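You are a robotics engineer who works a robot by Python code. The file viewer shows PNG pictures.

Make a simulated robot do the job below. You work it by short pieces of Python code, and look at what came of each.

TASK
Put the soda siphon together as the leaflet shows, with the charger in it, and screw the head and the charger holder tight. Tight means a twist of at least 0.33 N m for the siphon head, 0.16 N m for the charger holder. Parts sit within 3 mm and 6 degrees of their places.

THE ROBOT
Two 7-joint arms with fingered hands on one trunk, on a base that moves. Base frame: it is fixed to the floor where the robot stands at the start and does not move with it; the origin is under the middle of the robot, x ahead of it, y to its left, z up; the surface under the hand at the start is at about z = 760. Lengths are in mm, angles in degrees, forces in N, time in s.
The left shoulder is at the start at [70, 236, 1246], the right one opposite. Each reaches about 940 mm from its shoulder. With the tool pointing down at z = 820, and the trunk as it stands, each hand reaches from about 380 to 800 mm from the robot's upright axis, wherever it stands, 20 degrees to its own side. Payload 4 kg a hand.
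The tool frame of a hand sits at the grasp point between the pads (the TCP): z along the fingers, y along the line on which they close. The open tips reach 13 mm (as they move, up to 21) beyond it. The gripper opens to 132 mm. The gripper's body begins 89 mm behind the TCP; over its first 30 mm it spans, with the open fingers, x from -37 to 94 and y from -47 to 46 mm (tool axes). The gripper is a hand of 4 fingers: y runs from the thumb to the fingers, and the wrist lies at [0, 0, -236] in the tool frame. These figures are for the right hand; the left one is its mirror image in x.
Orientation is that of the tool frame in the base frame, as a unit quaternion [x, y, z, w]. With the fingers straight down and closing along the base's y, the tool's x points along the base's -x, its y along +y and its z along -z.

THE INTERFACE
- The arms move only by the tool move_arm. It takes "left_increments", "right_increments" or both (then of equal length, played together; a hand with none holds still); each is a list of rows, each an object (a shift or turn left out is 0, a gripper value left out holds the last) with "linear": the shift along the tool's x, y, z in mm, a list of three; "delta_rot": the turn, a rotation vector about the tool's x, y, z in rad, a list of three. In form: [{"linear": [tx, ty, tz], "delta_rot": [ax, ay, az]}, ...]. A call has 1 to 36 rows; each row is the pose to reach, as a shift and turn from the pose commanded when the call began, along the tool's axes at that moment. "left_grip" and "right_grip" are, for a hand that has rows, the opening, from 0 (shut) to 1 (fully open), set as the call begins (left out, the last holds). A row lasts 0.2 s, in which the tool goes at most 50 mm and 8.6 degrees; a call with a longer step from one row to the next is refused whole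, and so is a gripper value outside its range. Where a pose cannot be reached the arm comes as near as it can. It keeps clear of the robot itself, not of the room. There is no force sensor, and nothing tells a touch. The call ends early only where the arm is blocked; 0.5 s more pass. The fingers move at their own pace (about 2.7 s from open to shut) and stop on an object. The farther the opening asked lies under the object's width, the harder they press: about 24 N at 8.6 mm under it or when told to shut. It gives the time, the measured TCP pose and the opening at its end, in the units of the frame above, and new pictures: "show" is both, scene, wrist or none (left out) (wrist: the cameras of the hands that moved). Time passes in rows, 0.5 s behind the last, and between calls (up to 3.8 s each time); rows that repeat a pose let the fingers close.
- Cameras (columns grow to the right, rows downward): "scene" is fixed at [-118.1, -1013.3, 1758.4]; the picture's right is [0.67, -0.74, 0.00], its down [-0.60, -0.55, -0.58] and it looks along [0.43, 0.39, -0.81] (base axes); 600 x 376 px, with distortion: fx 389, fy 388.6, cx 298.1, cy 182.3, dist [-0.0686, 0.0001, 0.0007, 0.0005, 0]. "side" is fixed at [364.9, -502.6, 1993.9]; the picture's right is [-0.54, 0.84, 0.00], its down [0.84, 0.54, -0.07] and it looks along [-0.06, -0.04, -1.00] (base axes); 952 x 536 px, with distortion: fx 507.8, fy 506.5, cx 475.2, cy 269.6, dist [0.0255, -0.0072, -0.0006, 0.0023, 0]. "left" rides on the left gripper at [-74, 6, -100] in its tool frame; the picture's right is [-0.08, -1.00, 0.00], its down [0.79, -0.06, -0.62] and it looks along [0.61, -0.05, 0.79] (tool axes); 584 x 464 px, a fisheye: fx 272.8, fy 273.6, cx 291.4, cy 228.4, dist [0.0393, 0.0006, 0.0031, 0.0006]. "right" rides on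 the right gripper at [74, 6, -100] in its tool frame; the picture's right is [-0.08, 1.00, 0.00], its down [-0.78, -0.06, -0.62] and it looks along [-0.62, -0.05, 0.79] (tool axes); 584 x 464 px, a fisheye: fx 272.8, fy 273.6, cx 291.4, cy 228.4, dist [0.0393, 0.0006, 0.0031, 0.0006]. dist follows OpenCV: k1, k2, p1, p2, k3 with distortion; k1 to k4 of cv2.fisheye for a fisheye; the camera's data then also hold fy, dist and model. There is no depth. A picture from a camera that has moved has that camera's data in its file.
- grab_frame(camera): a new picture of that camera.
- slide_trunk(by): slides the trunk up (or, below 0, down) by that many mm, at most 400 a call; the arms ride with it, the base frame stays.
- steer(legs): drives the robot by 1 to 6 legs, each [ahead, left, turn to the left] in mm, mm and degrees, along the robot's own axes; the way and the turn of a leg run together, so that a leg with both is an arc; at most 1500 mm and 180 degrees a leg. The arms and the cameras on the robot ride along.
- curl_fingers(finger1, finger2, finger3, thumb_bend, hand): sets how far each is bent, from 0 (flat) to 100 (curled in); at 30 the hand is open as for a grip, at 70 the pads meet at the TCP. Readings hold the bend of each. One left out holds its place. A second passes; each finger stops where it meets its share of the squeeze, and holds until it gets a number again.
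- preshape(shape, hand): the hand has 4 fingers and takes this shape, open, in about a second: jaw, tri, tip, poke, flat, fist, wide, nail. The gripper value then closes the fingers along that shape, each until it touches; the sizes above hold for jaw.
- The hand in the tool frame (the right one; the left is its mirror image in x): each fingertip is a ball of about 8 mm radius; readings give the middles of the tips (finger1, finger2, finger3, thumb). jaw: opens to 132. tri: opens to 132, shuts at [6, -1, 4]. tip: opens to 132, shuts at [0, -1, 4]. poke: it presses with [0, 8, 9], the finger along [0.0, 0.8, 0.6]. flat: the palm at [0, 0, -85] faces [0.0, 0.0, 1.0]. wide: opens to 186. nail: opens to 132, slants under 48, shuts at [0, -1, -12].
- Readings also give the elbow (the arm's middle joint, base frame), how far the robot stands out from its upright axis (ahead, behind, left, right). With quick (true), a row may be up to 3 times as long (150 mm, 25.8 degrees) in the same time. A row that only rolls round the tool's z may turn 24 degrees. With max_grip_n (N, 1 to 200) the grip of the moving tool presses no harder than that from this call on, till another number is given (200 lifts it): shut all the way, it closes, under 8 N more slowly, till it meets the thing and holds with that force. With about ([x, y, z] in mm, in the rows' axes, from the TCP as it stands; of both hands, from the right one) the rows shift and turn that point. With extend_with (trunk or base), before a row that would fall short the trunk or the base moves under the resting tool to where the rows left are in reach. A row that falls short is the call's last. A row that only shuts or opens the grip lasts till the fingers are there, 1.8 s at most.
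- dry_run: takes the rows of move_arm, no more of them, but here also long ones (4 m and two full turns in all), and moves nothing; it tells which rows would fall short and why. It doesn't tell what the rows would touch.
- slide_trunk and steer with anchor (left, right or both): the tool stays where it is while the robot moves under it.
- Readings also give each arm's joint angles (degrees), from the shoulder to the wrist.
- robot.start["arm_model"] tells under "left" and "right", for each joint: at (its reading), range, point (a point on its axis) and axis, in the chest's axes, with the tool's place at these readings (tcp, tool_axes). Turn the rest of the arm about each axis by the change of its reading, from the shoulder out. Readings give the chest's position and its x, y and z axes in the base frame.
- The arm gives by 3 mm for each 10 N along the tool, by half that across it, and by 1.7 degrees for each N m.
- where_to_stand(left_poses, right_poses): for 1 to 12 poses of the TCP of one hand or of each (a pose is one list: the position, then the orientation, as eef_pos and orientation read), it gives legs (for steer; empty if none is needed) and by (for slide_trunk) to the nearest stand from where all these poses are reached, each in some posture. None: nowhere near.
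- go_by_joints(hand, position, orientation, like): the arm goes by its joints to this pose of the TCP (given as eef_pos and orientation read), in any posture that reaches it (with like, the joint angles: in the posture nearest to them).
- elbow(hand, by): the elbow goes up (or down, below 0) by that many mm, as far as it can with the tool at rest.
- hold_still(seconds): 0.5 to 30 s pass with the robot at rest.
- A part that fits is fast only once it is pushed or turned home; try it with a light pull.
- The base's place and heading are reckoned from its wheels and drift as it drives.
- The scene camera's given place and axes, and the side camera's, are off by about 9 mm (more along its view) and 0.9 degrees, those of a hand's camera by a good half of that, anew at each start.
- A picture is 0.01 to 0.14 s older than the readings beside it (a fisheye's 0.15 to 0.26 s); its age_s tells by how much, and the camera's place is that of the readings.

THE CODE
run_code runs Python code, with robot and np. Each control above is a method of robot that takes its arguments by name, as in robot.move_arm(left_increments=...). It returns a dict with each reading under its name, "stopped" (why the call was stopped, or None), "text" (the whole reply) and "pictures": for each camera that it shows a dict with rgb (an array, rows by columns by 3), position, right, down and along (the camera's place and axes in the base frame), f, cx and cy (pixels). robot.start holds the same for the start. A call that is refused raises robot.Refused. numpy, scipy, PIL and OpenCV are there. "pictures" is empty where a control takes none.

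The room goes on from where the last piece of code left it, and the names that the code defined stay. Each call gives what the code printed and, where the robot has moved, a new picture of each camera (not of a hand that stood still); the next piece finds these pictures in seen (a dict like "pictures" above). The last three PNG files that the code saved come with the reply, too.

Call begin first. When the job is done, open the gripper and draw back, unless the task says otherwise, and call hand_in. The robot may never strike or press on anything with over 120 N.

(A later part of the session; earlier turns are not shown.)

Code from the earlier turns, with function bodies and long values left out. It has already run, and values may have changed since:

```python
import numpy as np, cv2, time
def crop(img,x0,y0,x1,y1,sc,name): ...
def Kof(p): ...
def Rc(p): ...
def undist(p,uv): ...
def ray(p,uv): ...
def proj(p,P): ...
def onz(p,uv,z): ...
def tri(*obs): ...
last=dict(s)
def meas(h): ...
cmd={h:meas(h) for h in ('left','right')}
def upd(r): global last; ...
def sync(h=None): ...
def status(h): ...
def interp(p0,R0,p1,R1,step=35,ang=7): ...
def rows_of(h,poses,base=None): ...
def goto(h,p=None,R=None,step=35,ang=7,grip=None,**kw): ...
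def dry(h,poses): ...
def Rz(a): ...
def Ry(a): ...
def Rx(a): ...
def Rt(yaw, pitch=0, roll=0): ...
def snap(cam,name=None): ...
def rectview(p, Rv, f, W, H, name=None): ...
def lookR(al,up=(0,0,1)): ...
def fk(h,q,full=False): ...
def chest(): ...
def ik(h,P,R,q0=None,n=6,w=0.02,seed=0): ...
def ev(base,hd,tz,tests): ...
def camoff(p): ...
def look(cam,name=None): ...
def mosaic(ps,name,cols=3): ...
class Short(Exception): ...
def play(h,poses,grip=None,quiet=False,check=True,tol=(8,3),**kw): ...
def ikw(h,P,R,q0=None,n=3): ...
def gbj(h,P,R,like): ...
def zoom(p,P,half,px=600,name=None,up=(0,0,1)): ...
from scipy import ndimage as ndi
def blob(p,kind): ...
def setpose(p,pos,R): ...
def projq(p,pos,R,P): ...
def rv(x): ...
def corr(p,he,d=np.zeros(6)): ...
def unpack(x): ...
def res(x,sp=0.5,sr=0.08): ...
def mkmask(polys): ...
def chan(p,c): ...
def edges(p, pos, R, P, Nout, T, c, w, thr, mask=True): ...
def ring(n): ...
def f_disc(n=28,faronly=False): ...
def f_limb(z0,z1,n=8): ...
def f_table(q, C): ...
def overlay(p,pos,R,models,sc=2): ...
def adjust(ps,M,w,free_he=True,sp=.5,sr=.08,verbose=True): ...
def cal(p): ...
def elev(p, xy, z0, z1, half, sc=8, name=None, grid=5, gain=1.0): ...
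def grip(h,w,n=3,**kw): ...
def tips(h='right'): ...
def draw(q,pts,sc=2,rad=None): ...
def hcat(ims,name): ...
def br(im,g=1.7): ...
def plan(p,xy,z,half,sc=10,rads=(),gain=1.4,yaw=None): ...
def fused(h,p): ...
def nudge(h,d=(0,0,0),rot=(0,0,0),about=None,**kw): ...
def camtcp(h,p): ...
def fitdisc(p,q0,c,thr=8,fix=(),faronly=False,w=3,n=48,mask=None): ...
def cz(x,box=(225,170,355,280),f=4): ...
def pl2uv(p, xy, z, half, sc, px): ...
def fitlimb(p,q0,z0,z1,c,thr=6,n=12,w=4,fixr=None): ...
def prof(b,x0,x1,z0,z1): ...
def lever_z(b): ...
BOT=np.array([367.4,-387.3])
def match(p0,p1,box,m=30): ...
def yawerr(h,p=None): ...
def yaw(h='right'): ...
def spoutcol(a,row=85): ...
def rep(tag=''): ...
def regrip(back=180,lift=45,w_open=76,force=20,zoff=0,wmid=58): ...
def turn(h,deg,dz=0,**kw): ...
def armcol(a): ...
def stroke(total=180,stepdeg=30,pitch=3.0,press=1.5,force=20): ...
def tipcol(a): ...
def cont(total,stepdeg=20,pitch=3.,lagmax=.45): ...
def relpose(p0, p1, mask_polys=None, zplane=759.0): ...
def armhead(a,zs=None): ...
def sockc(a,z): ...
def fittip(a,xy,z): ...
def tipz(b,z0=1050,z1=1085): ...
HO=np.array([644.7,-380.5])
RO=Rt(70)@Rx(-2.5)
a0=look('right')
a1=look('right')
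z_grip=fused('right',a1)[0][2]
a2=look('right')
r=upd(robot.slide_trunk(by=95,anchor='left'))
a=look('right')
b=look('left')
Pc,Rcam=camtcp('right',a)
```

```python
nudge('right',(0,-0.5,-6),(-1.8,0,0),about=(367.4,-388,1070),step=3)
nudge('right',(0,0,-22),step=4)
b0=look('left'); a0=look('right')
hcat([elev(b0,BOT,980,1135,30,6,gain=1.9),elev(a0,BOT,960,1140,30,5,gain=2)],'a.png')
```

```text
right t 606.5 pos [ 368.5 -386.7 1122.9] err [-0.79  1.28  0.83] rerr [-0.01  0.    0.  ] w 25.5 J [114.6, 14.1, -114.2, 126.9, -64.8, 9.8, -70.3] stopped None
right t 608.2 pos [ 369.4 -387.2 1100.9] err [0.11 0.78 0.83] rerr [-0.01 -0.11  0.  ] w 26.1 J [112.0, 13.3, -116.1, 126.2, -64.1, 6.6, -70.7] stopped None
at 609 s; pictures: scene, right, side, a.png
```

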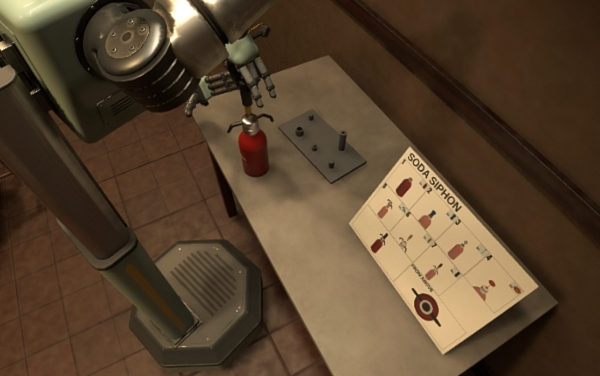

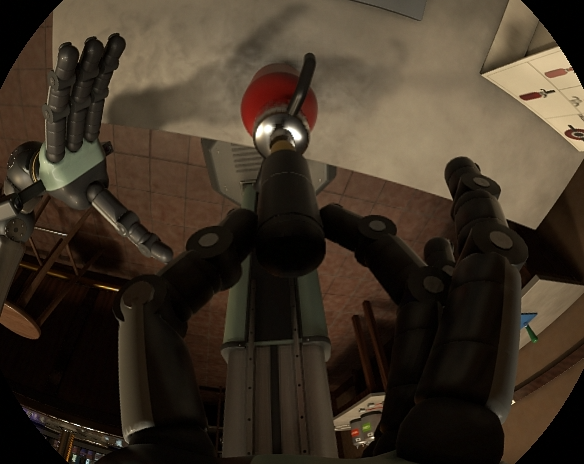

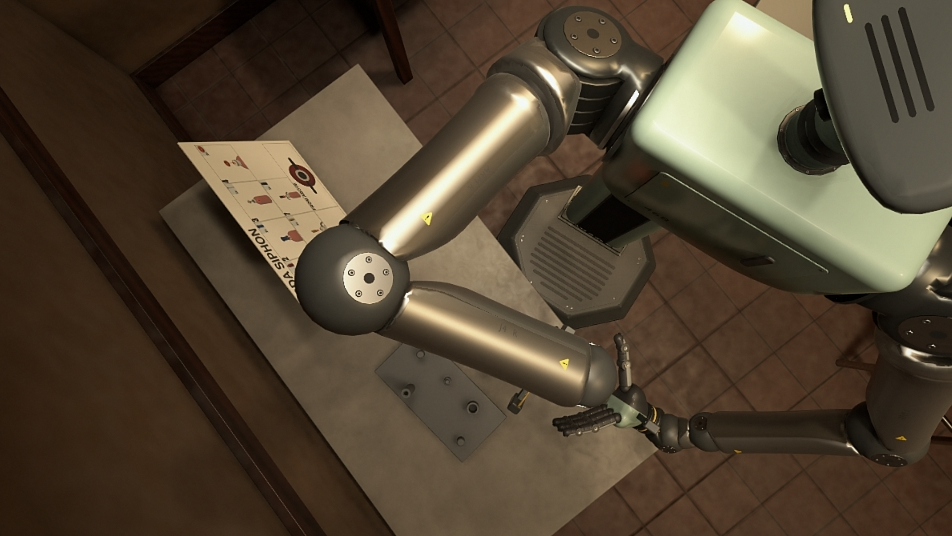

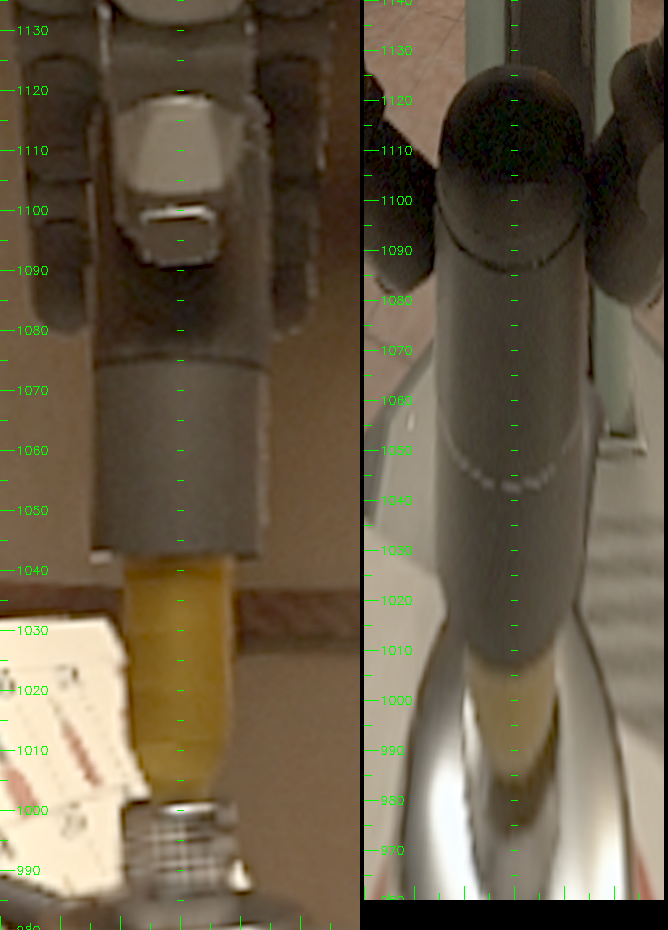

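```python
def holderz(b,z0=975,z1=1020):
    # height of the holder's lower edge, read at its left side against the bright leaflet
    im=elev(b,BOT,z0,z1,20,8,gain=1.,grid=1000).astype(float).mean(2); v=im[:,int((20-13.2)*8):int((20-10.8)*8)].mean(1)
    g=np.gradient(ndi.gaussian_filter1d(v,2)); return z1-(np.argmax(g)+.5)/8
nudge('right',(0,0,-37),step=5)
b=look('left'); a=look('right'); z_=holderz(b); print(z_); ims=[elev(b,BOT,975,1090,30,6,gain=1.9),elev(a,BOT,930,1100,30,4,gain=2)]
for i in range(7):
    nudge('right',(0,0,-2),step=1,quiet=True); b=look('left'); z=holderz(b); print(cmd['right'][0],meas('right')[0],z); ims.append(elev(b,BOT,975,1090,30,6,gain=1.9))
    if z_-z<0.8: break
    z_=z
hcat(ims[:2]+ims[2:][-3:],'a.png')
```

```text
right t 611.2 pos [ 368.6 -387.2 1064.5] err [-0.69  0.78  1.43] rerr [-0.01  0.    0.  ] w 26.1 J [108.0, 11.4, -119.7, 123.9, -61.9, 1.9, -71.7] stopped None
1003.9375
[ 369.29 -387.98 1061.07] [ 368.6 -386.2 1062.9] 1001.5625
[ 369.29 -387.98 1059.07] [ 367.4 -386.  1060.1] 999.3125
[ 369.29 -387.98 1057.07] [ 368.4 -386.9 1057.9] 997.1875
[ 369.29 -387.98 1055.07] [ 367.8 -387.6 1056.3] 995.1875
[ 369.29 -387.98 1053.07] [ 368.2 -386.8 1054.5] 993.9375
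[ 369.29 -387.98 1051.07] [ 368.1 -385.8 1054. ] 994.0625
at 619 s; pictures: scene, right, side, a.png
```

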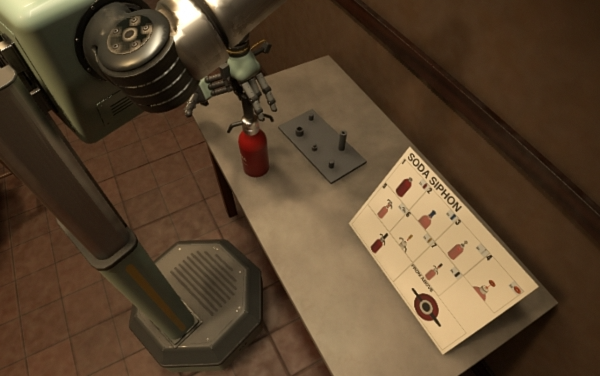

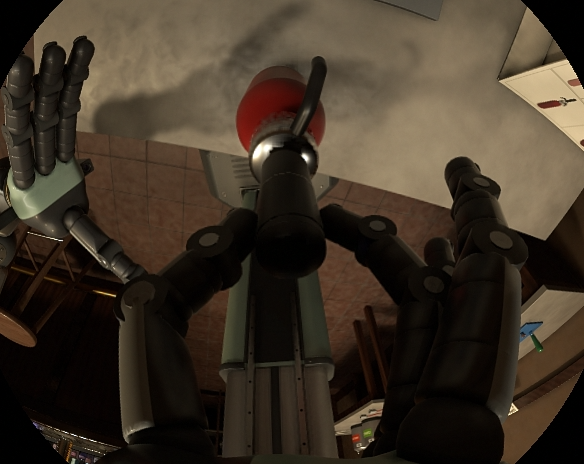

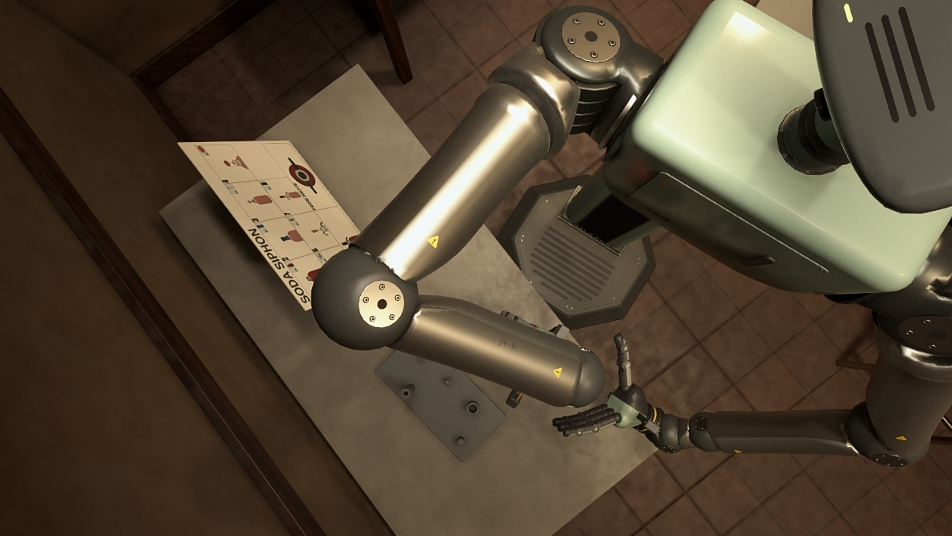

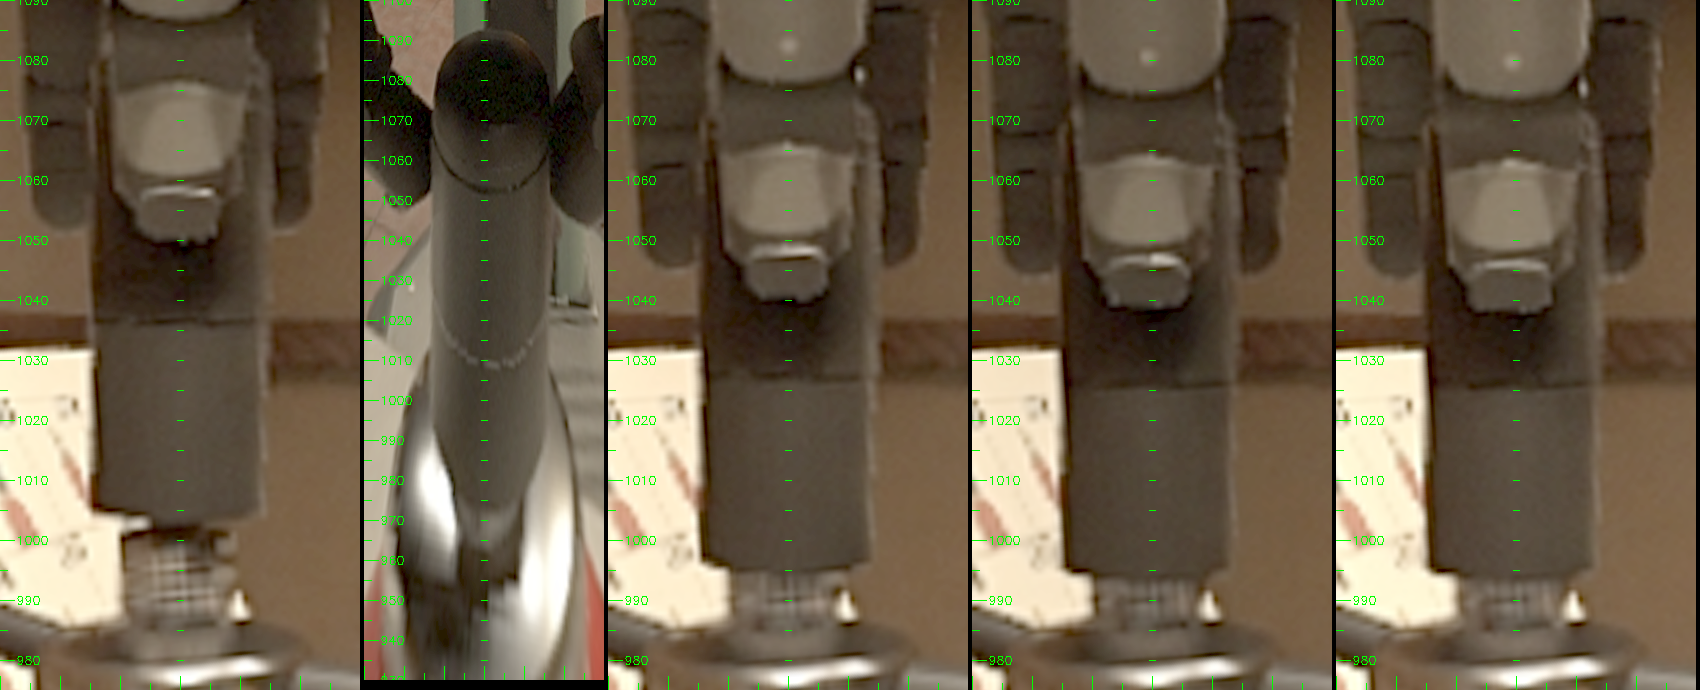

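```python
bH=look('left')
def labelbox(b,xy_z):
    u=proj(cal(b),xy_z); return (int(u[0])-14,int(u[1])-14,int(u[0])+14,int(u[1])+14)
LB=(288,335,314,356)
def hrep(tag=''):
    b=look('left'); a=snap('right')
    print(tag,'yaw %.0f'%yaw(),'z cmd %.1f'%cmd['right'][0][2],'tcp',fused('right',a)[0],'lagR',yawerr('right',a),'edge',holderz(b),'label',match(bH,b,LB,12)[:2],'w',last['right_width'],'J7',last['right_joint angles'][6]); return a,b
nudge('right',(0,0,0.5),step=1,quiet=True)
ims=[elev(bH,BOT,975,1090,30,6,gain=1.9)]
for i in range(7):
    turn('right',-32,-0.22,quiet=True); a,b=hrep(); ims.append(elev(b,BOT,975,1090,30,6,gain=1.9))
    if abs(match(bH,b,LB,12)[0])>2.5: break
hcat(ims[:1]+ims[1:][-7::2],'a.png')
```

```text
yaw 148 z cmd 1051.3 tcp [ 367.73 -386.27 1053.42] lagR [0.06 0.04] edge 993.9375 label [0.16 0.07] w 25.3 J7 -42.6
 yaw 116 z cmd 1051.1 tcp [ 368.4  -385.73 1053.98] lagR [0.09 0.17] edge 993.4375 label [0.12 0.27] w 25.3 J7 -13.1
 yaw 84 z cmd 1050.9 tcp [ 368.21 -386.49 1053.08] lagR [0.08 0.11] edge 993.1875 label [0.14 0.27] w 25.0 J7 17.3
 yaw 52 z cmd 1050.7 tcp [ 368.38 -387.26 1052.59] lagR [0.01 0.01] edge 993.0625 label [0.07 0.22] w 25.2 J7 47.8
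 yaw 20 z cmd 1050.5 tcp [ 368.68 -387.27 1052.33] lagR [-0.05 -0.04] edge 993.0625 label [0.12 0.22] w 25.2 J7 79.8
 yaw -12 z cmd 1050.2 tcp [ 367.56 -387.01 1052.21] lagR [-0.28 -0.43] edge 993.0625 label [0.11 0.95] w 25.1 J7 113.6
 yaw -44 z cmd 1050.0 tcp [ 366.91 -386.91 1051.66] lagR [0.22 0.21] edge 992.9375 label [-0.17  1.87] w 25.3 J7 147.2
at 634 s; pictures: scene, right, side, a.png
```

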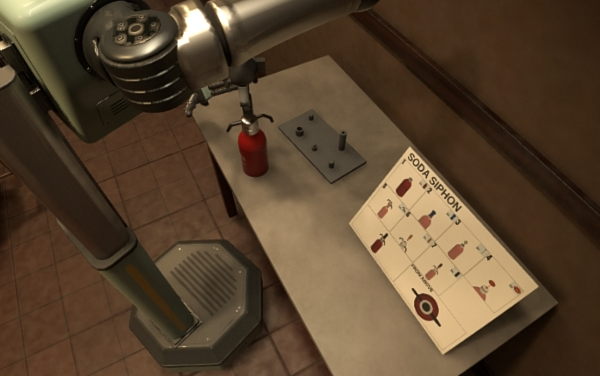

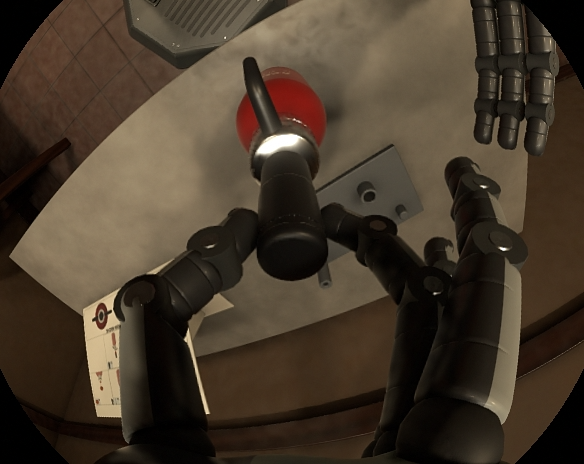

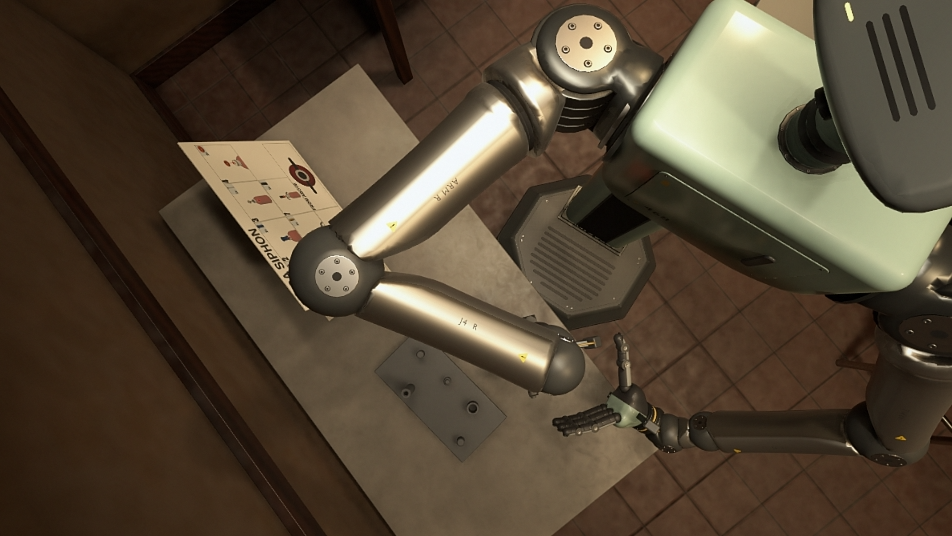

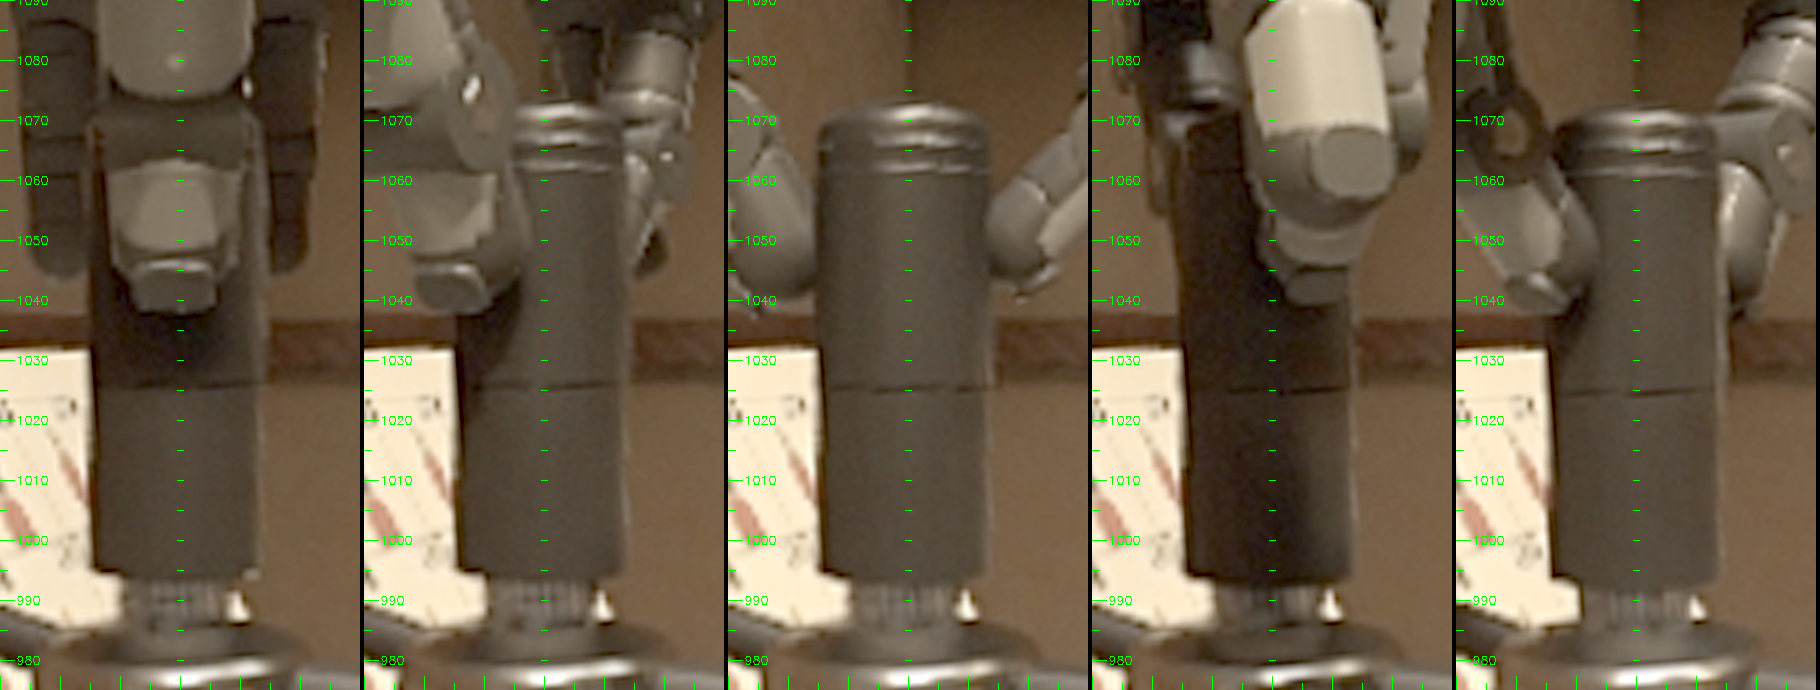

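```python
import inspect
status()
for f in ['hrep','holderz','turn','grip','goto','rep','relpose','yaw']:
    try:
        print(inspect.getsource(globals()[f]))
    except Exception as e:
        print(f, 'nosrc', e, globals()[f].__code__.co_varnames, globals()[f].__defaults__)
print(BOT, cmd)
a=look('right'); b=look('left')
hcat([a['rgb'],b['rgb']],'a.png')
```

```text
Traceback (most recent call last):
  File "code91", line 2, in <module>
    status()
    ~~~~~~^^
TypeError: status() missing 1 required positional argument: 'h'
at 634 s; pictures: none, as the robot has not moved
```

```python
status('right'); status('left')
print(BOT, cmd)
a=look('right'); b=look('left')
hcat([a['rgb'],b['rgb']],'a.png')
```

```text
right t 634.4 pos [ 367.4 -386.4 1052.2] err [-1.89  1.58  2.17] rerr [0.15 0.36 0.22] w 25.3 J [95.6, 20.7, -110.0, 126.0, -70.3, -8.7, 147.2] stopped None
left t 634.4 pos [ 364.1 -266.5  996. ] err [-2.9  3.5  1. ] rerr [-0.15  0.09 -0.13] w 184.4 J [21.8, 42.8, -79.0, 75.7, 6.7, 75.0, 126.8] stopped None
[ 367.4 -387.3] {'left': (array([ 367., -270.,  995.]), array([[ 0.  ,  1.  ,  0.  ],
       [-0.34,  0.  , -0.94],
       [-0.94,  0.  ,  0.34]])), 'right': (array([ 369.29, -387.98, 1050.03]), array([[-0.72,  0.69,  0.04],
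       [ 0.69,  0.72,  0.04],
       [ 0.  ,  0.06, -1.  ]]))}
at 635 s; pictures: scene, side, a.png
```

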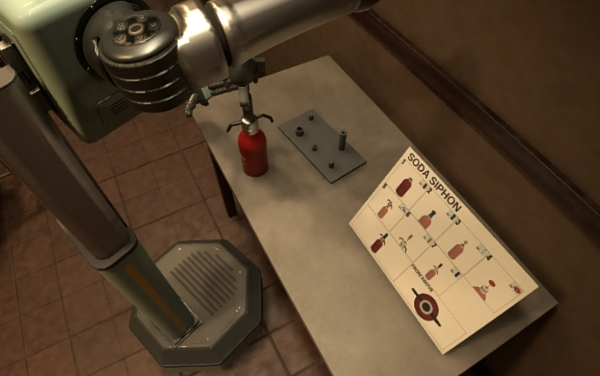

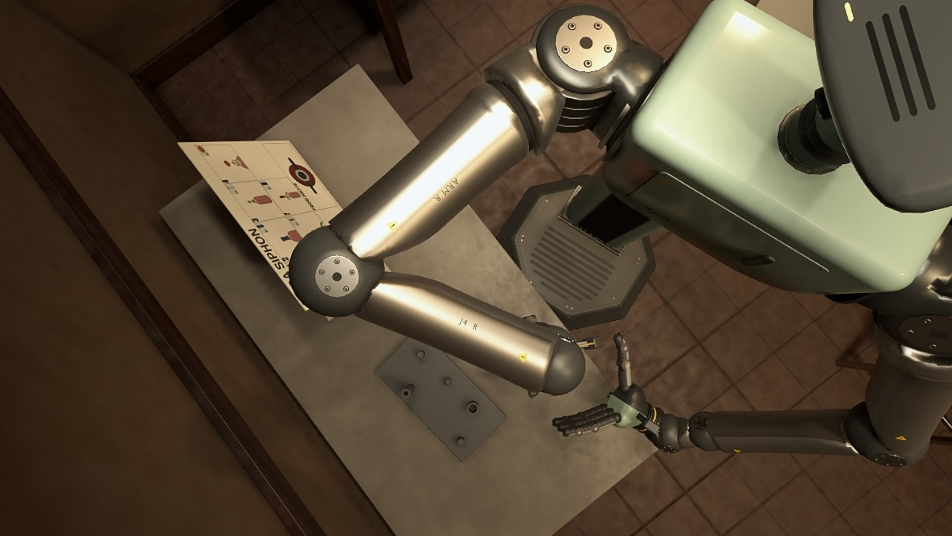

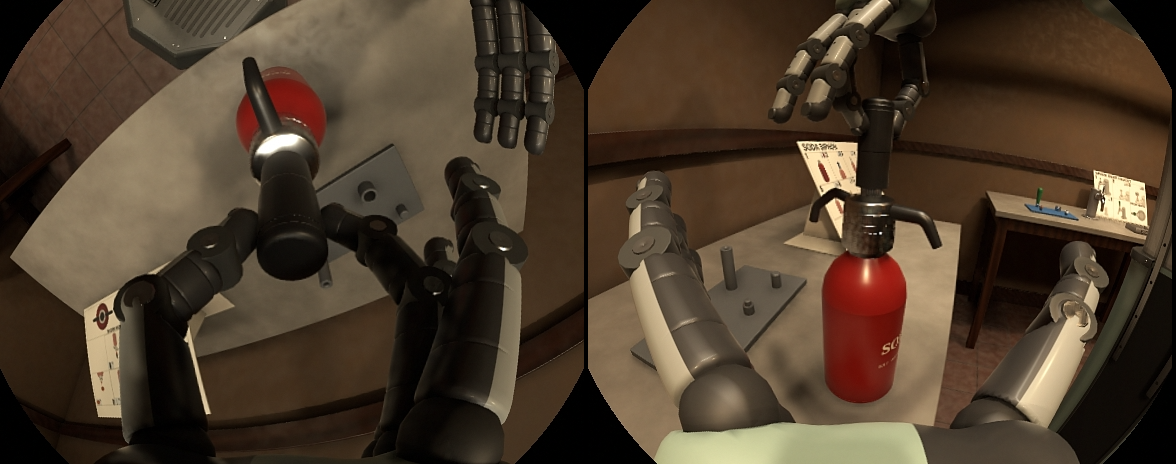

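```python
a0,b0=hrep('held')
grip('right',36,n=4,max_grip_n=7); grip('right',50,n=3)
a,b=hrep('open')
print(relpose(a0,a))
print('left  bottle',fitlimb(b,[BOT[0],BOT[1],40],790,880,'red'))
print('right holder',fitlimb(a,[BOT[0],BOT[1],14.25],1000,1040,'dark'))
print('left holder',fitlimb(b,[BOT[0],BOT[1],14.25],1000,1040,'dark'))
hcat([elev(b,BOT,940,1090,40,5,gain=1.8),plan(a,BOT,1071,30,10,rads=[14.25],gain=2)],'a.png')
```

```text
held yaw -44 z cmd 1050.0 tcp [ 367.63 -386.36 1052.22] lagR [-0.19 -0.22] edge 992.9375 label [-0.27  1.87] w 25.2 J7 147.6
right grip 36 -> 35.6 tip [2.0, 59.0, 3.0, 59.0] [[23.2, 102.6, -12.0], [0.9, 25.9, 5.7], [-23.2, 99.7, -10.6], [0.2, -27.5, 3.1]]
right grip 50 -> 49.2 tip [1.0, 55.0, 2.0, 55.0] [[23.2, 102.6, -12.0], [-0.4, 33.3, 5.1], [-23.1, 101.2, -11.2], [-0.2, -34.3, 3.0]]
open yaw -44 z cmd 1050.0 tcp [ 368.   -386.45 1050.8 ] lagR [-0.19 -0.08] edge 992.9375 label [-0.07  2.02] w 49.2 J7 147.7
(array([-0.04,  0.04, -0.05,  0.56,  0.15, -1.08]), 214, 0.05)
left  bottle (array([ 367.05, -387.29,   43.11]), 23, 0.1)
right holder (array([ 368.24, -386.49,   15.02]), 18, 0.23)
left holder (array([ 367.76, -387.31,   14.08]), 23, 0.16)
at 640 s; pictures: scene, right, side, a.png
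```

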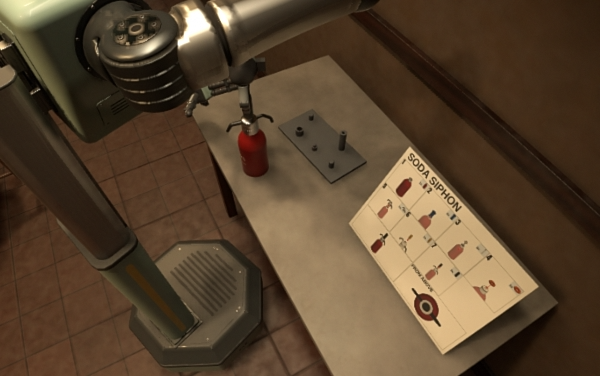

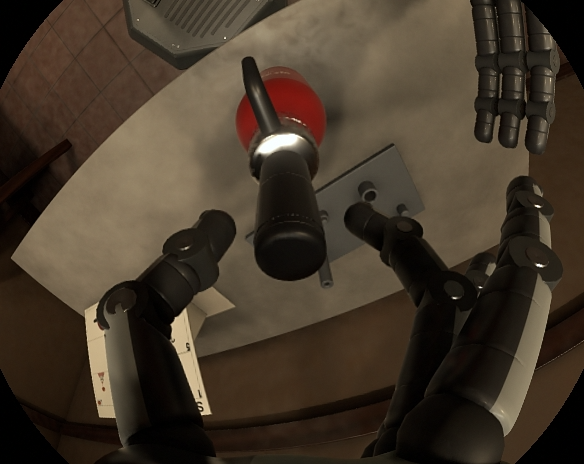

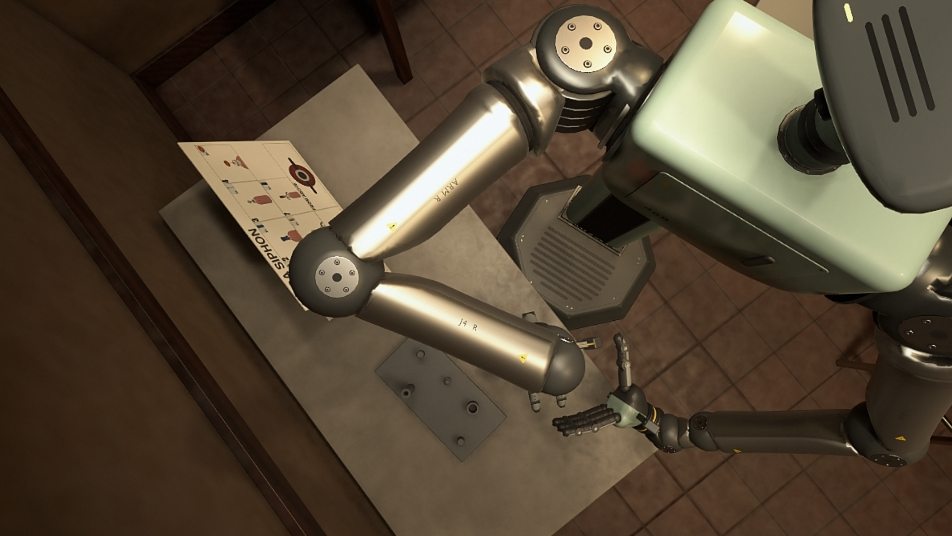

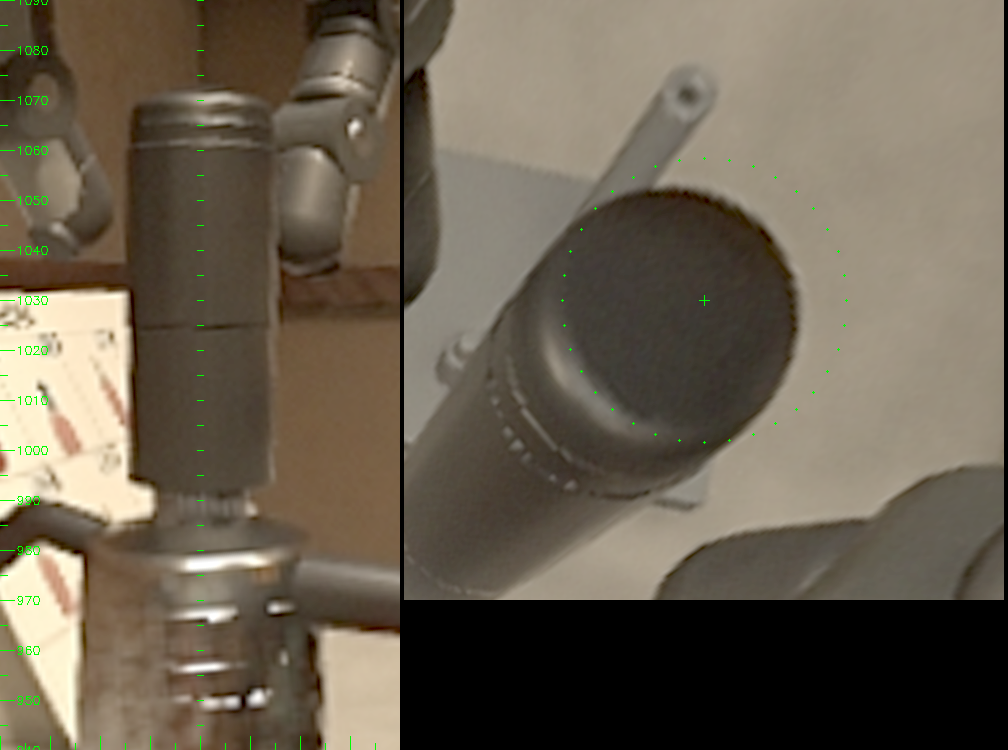

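```python
grip('right',62,n=3)
obs=[]
for i in range(4):
    turn('right',70,about=np.r_[368.8,-387.8,1050],quiet=True)
    a=look('right'); obs.append(a)
    q=cal(a)
    print('yaw %.0f'%yaw(),'tcp',fused('right',a)[0],'cam',q['position'][:2]-BOT,'holder',fitlimb(a,[BOT[0],BOT[1],14.25],1005,1055,'dark'),'bottle',fitlimb(a,[BOT[0],BOT[1],43],800,880,'red'),last['right_joint angles'][6])
hcat([o['rgb'][:,100:500] for o in obs],'a.png')
```

```text
right grip 62 -> 60.7 tip [1.0, 51.0, 2.0, 51.0] [[23.2, 102.6, -12.0], [-0.1, 38.9, 4.9], [-23.1, 101.2, -11.2], [0.8, -40.1, 2.9]]
yaw 26 tcp [ 367.83 -386.78 1051.58] cam [-68.92 -31.75] holder (array([ 366.66, -385.68,   15.22]), 19, 0.16) bottle (array([ 366.67, -385.71,   43.63]), 23, 0.26) 75.2
yaw 96 tcp [ 367.91 -385.97 1051.28] cam [  7.61 -74.21] holder (array([ 367.3 , -387.31,   14.36]), 18, 0.09) bottle (array([ 367.36, -387.3 ,   41.43]), 11, 0.18) 7.3
yaw 166 tcp [ 366.22 -386.83 1051.63] cam [ 72.13 -18.83] holder (array([ 367.54, -386.76,   15.68]), 11, 0.1) bottle (array([ 367.84, -385.61,   42.18]), 14, 0.14) -57.3
yaw -124 tcp [ 367.59 -387.52 1051.66] cam [44.34 60.42] holder (array([ 367.39, -387.29,   14.86]), 20, 0.08) bottle (array([ 367.03, -387.03,   42.39]), 23, 0.23) -124.5
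at 654 s; pictures: scene, right, side, a.png
```

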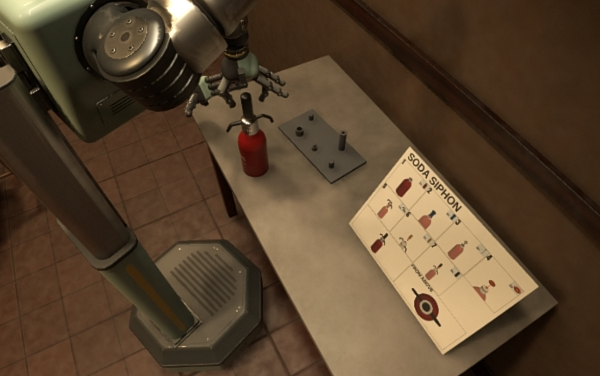

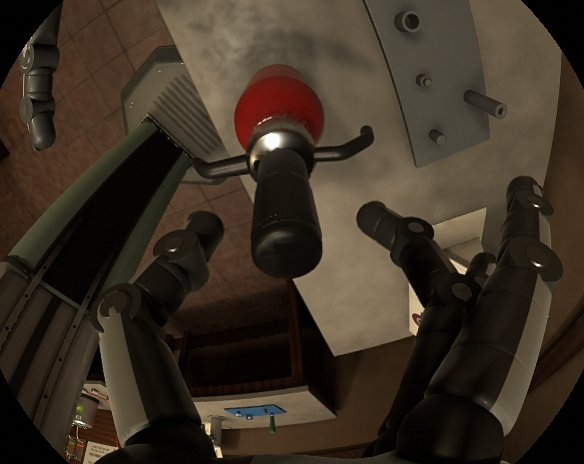

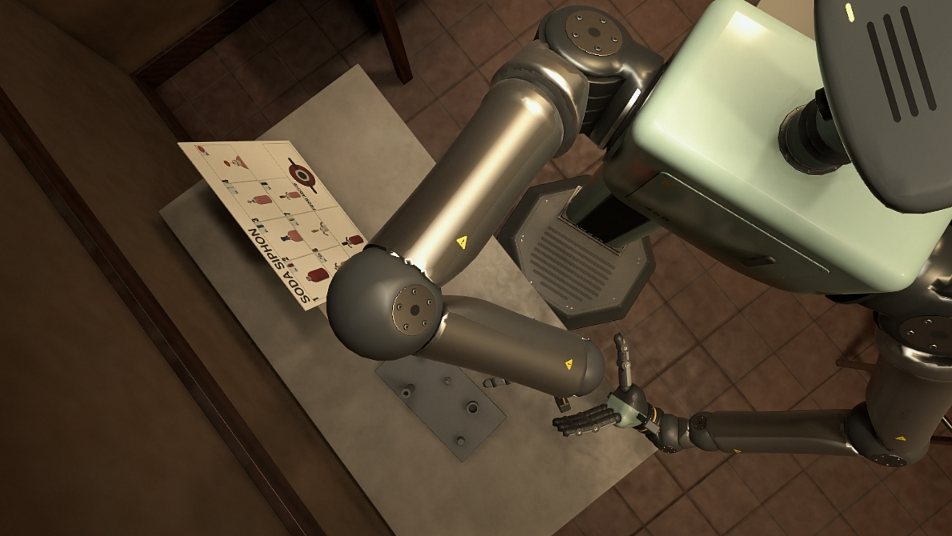

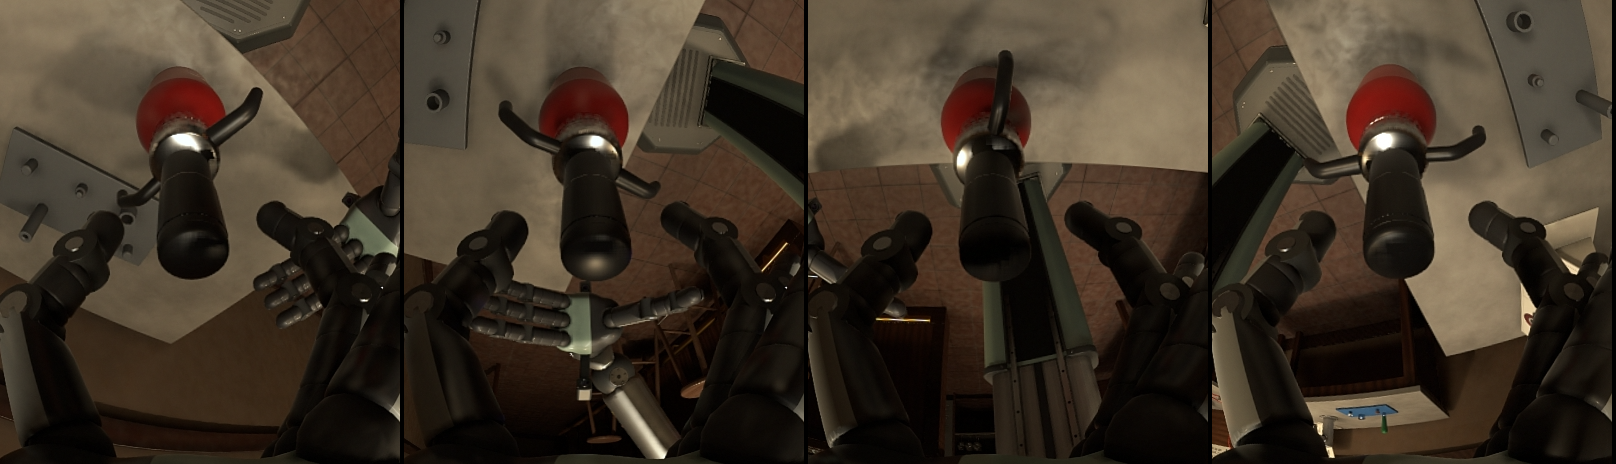

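```python
BOT=np.array([367.3,-386.4])
print(cmd['right'][0])
AX=np.array([368.6,-387.3])
goto('right',np.r_[AX,1049.5],quiet=True)
bH=look('left')
grip('right',40,n=3,max_grip_n=7); grip('right',0,n=8,max_grip_n=7)
a,b=hrep('grip')
for i in range(4):
    turn('right',-35,dz=-.25,quiet=True)
    a,b=hrep()
    m=match(bH,b,LB,12)
    if np.hypot(*m[:2])>1.5: print('bottle moved'); break
hcat([elev(b,BOT,940,1090,40,5,gain=1.8),b['rgb']],'a.png')
```

```text
[ 368.71 -388.31 1050.03]
right grip 40 -> 39.2 tip [1.0, 58.0, 5.0, 58.0] [[23.4, 103.7, -11.6], [-0.5, 28.6, 4.6], [-23.1, 98.2, -8.0], [0.1, -29.8, 3.9]]
right grip 0 -> 25.3 tip [25.0, 63.0, 26.0, 62.0] [[22.8, 78.7, 3.8], [0.0, 20.0, 5.2], [-23.1, 77.7, 3.9], [-0.4, -21.8, 2.8]]
grip yaw -124 z cmd 1049.5 tcp [ 367.07 -386.02 1051.11] lagR [-0.06 -0.17] edge 993.1875 label [0.06 0.03] w 25.3 J7 -124.3
 yaw -159 z cmd 1049.2 tcp [ 367.41 -386.06 1050.04] lagR [-0.14 -0.08] edge 992.3125 label [-0.03 -0.03] w 25.3 J7 -90.9
 yaw 166 z cmd 1049.0 tcp [ 366.64 -386.61 1049.8 ] lagR [0.09 0.1 ] edge 992.3125 label [0.1  0.04] w 25.3 J7 -58.3
 yaw 131 z cmd 1048.8 tcp [ 367.75 -386.8  1050.08] lagR [0.07 0.02] edge 992.4375 label [-0.18 -0.36] w 25.1 J7 -26.7
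 yaw 96 z cmd 1048.5 tcp [ 367.67 -386.57 1049.9 ] lagR [-0.17 -0.11] edge 992.3125 label [-0.22 -0.1 ] w 25.1 J7 6.1
at 669 s; pictures: scene, right, side, a.png
```

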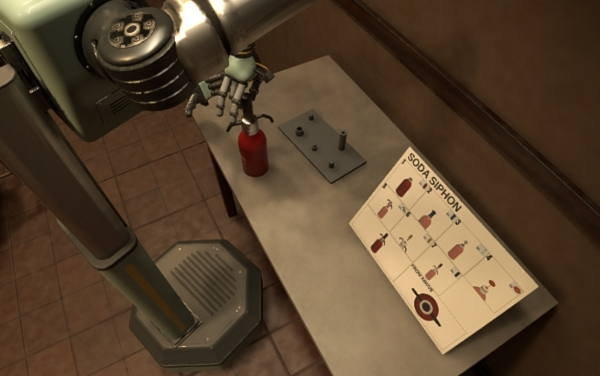

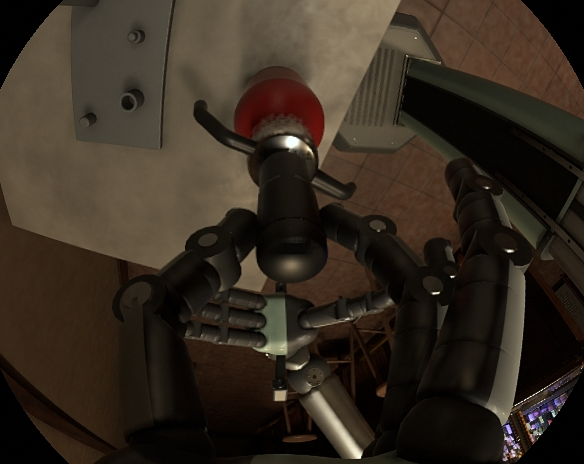

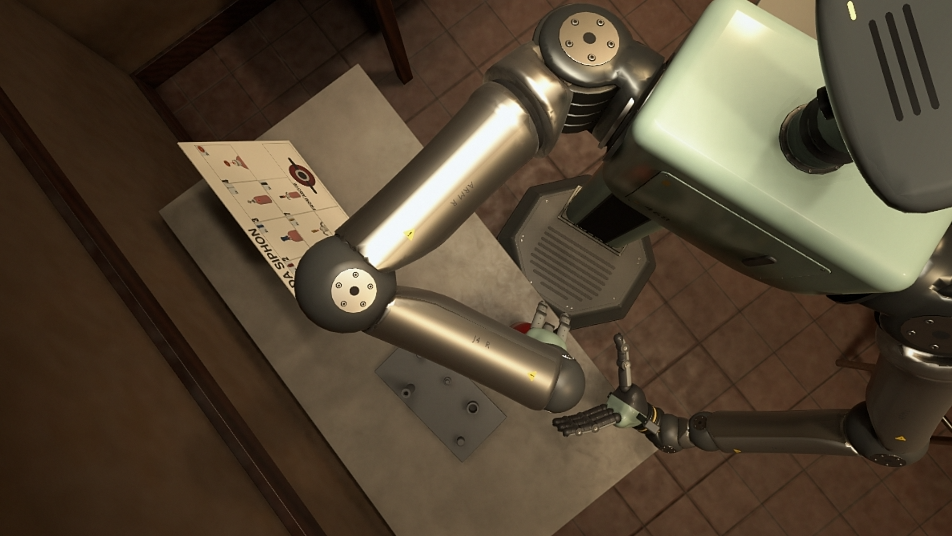

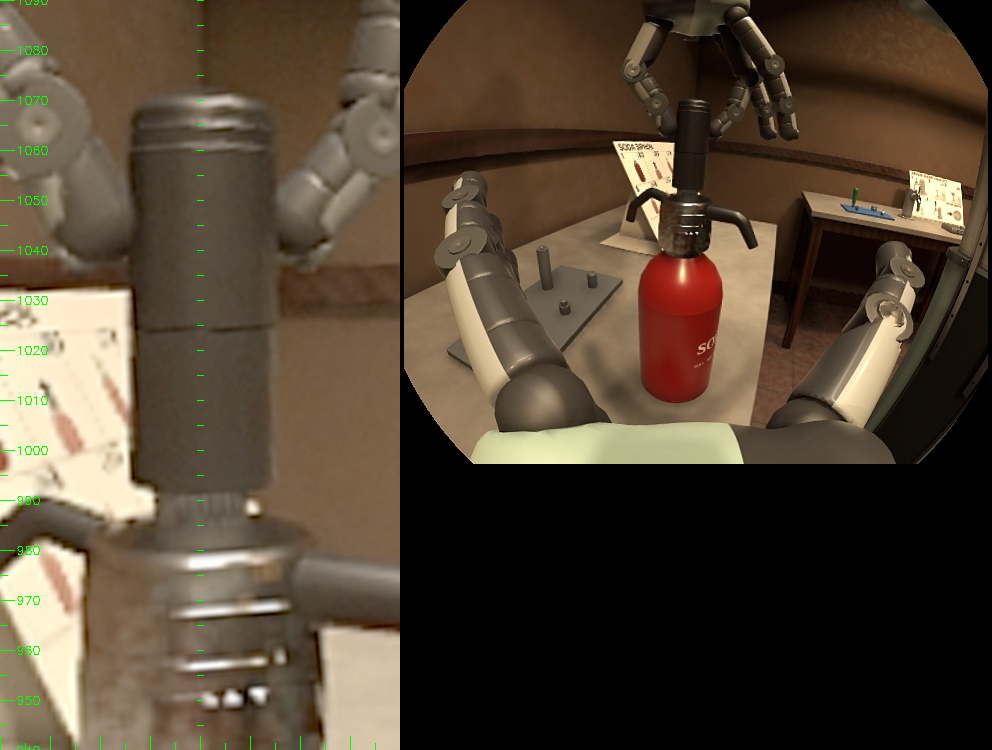

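```python
def hz2(b):
    im=elev(b,BOT,1015,1080,20,8,gain=1.,grid=1000).astype(float).mean(2)
    v=im[:,int((20-9)*8):int((20+9)*8)].mean(1); z=1080-(np.arange(len(v))+.5)/8
    # seam: dark line
    s=ndi.gaussian_filter1d(v,3)-ndi.gaussian_filter1d(v,16); k=(z>1016.5)&(z<1029); i=np.where(k)[0][np.argmin(s[k])]
    return round(z[i],2)
print('seam',hz2(bH),hz2(b))
for i in range(4):
    turn('right',-35,dz=-.25,quiet=True)
    a,b=hrep(); print('   seam',hz2(b),match(bH,b,(272,92,312,112),10))
    m=match(bH,b,LB,12)
    if np.hypot(*m[:2])>1.5: print('bottle moved'); break
hcat([elev(bH,BOT,940,1090,40,5,gain=1.8),elev(b,BOT,940,1090,40,5,gain=1.8),b['rgb']],'a.png')
```

```text
seam 1024.56 1024.06
 yaw 61 z cmd 1048.2 tcp [ 367.24 -387.18 1049.89] lagR [0.09 0.04] edge 992.4375 label [-0.21 -0.2 ] w 25.1 J7 39.9
   seam 1024.06 [-0.2   1.08  0.97]
 yaw 26 z cmd 1048.0 tcp [ 367.07 -387.68 1050.21] lagR [ 0.02 -0.1 ] edge 992.3125 label [-1.   -0.08] w 25.6 J7 75.1
   seam 1023.94 [-10.    -7.85   0.2 ]
 yaw -9 z cmd 1047.8 tcp [ 367.5  -386.45 1048.68] lagR [-0.17 -0.18] edge 991.4375 label [-1.48 -0.09] w 25.7 J7 110.7
   seam 1023.44 [-10.    -9.44   0.22]
 yaw -44 z cmd 1047.5 tcp [ 367.61 -386.66 1048.64] lagR [0.06 0.06] edge 993.1875 label [-2.42  0.  ] w 25.8 J7 148.3
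   seam 1024.81 [-0.17  1.91  0.86]
bottle moved
at 678 s; pictures: scene, right, side, a.png
```

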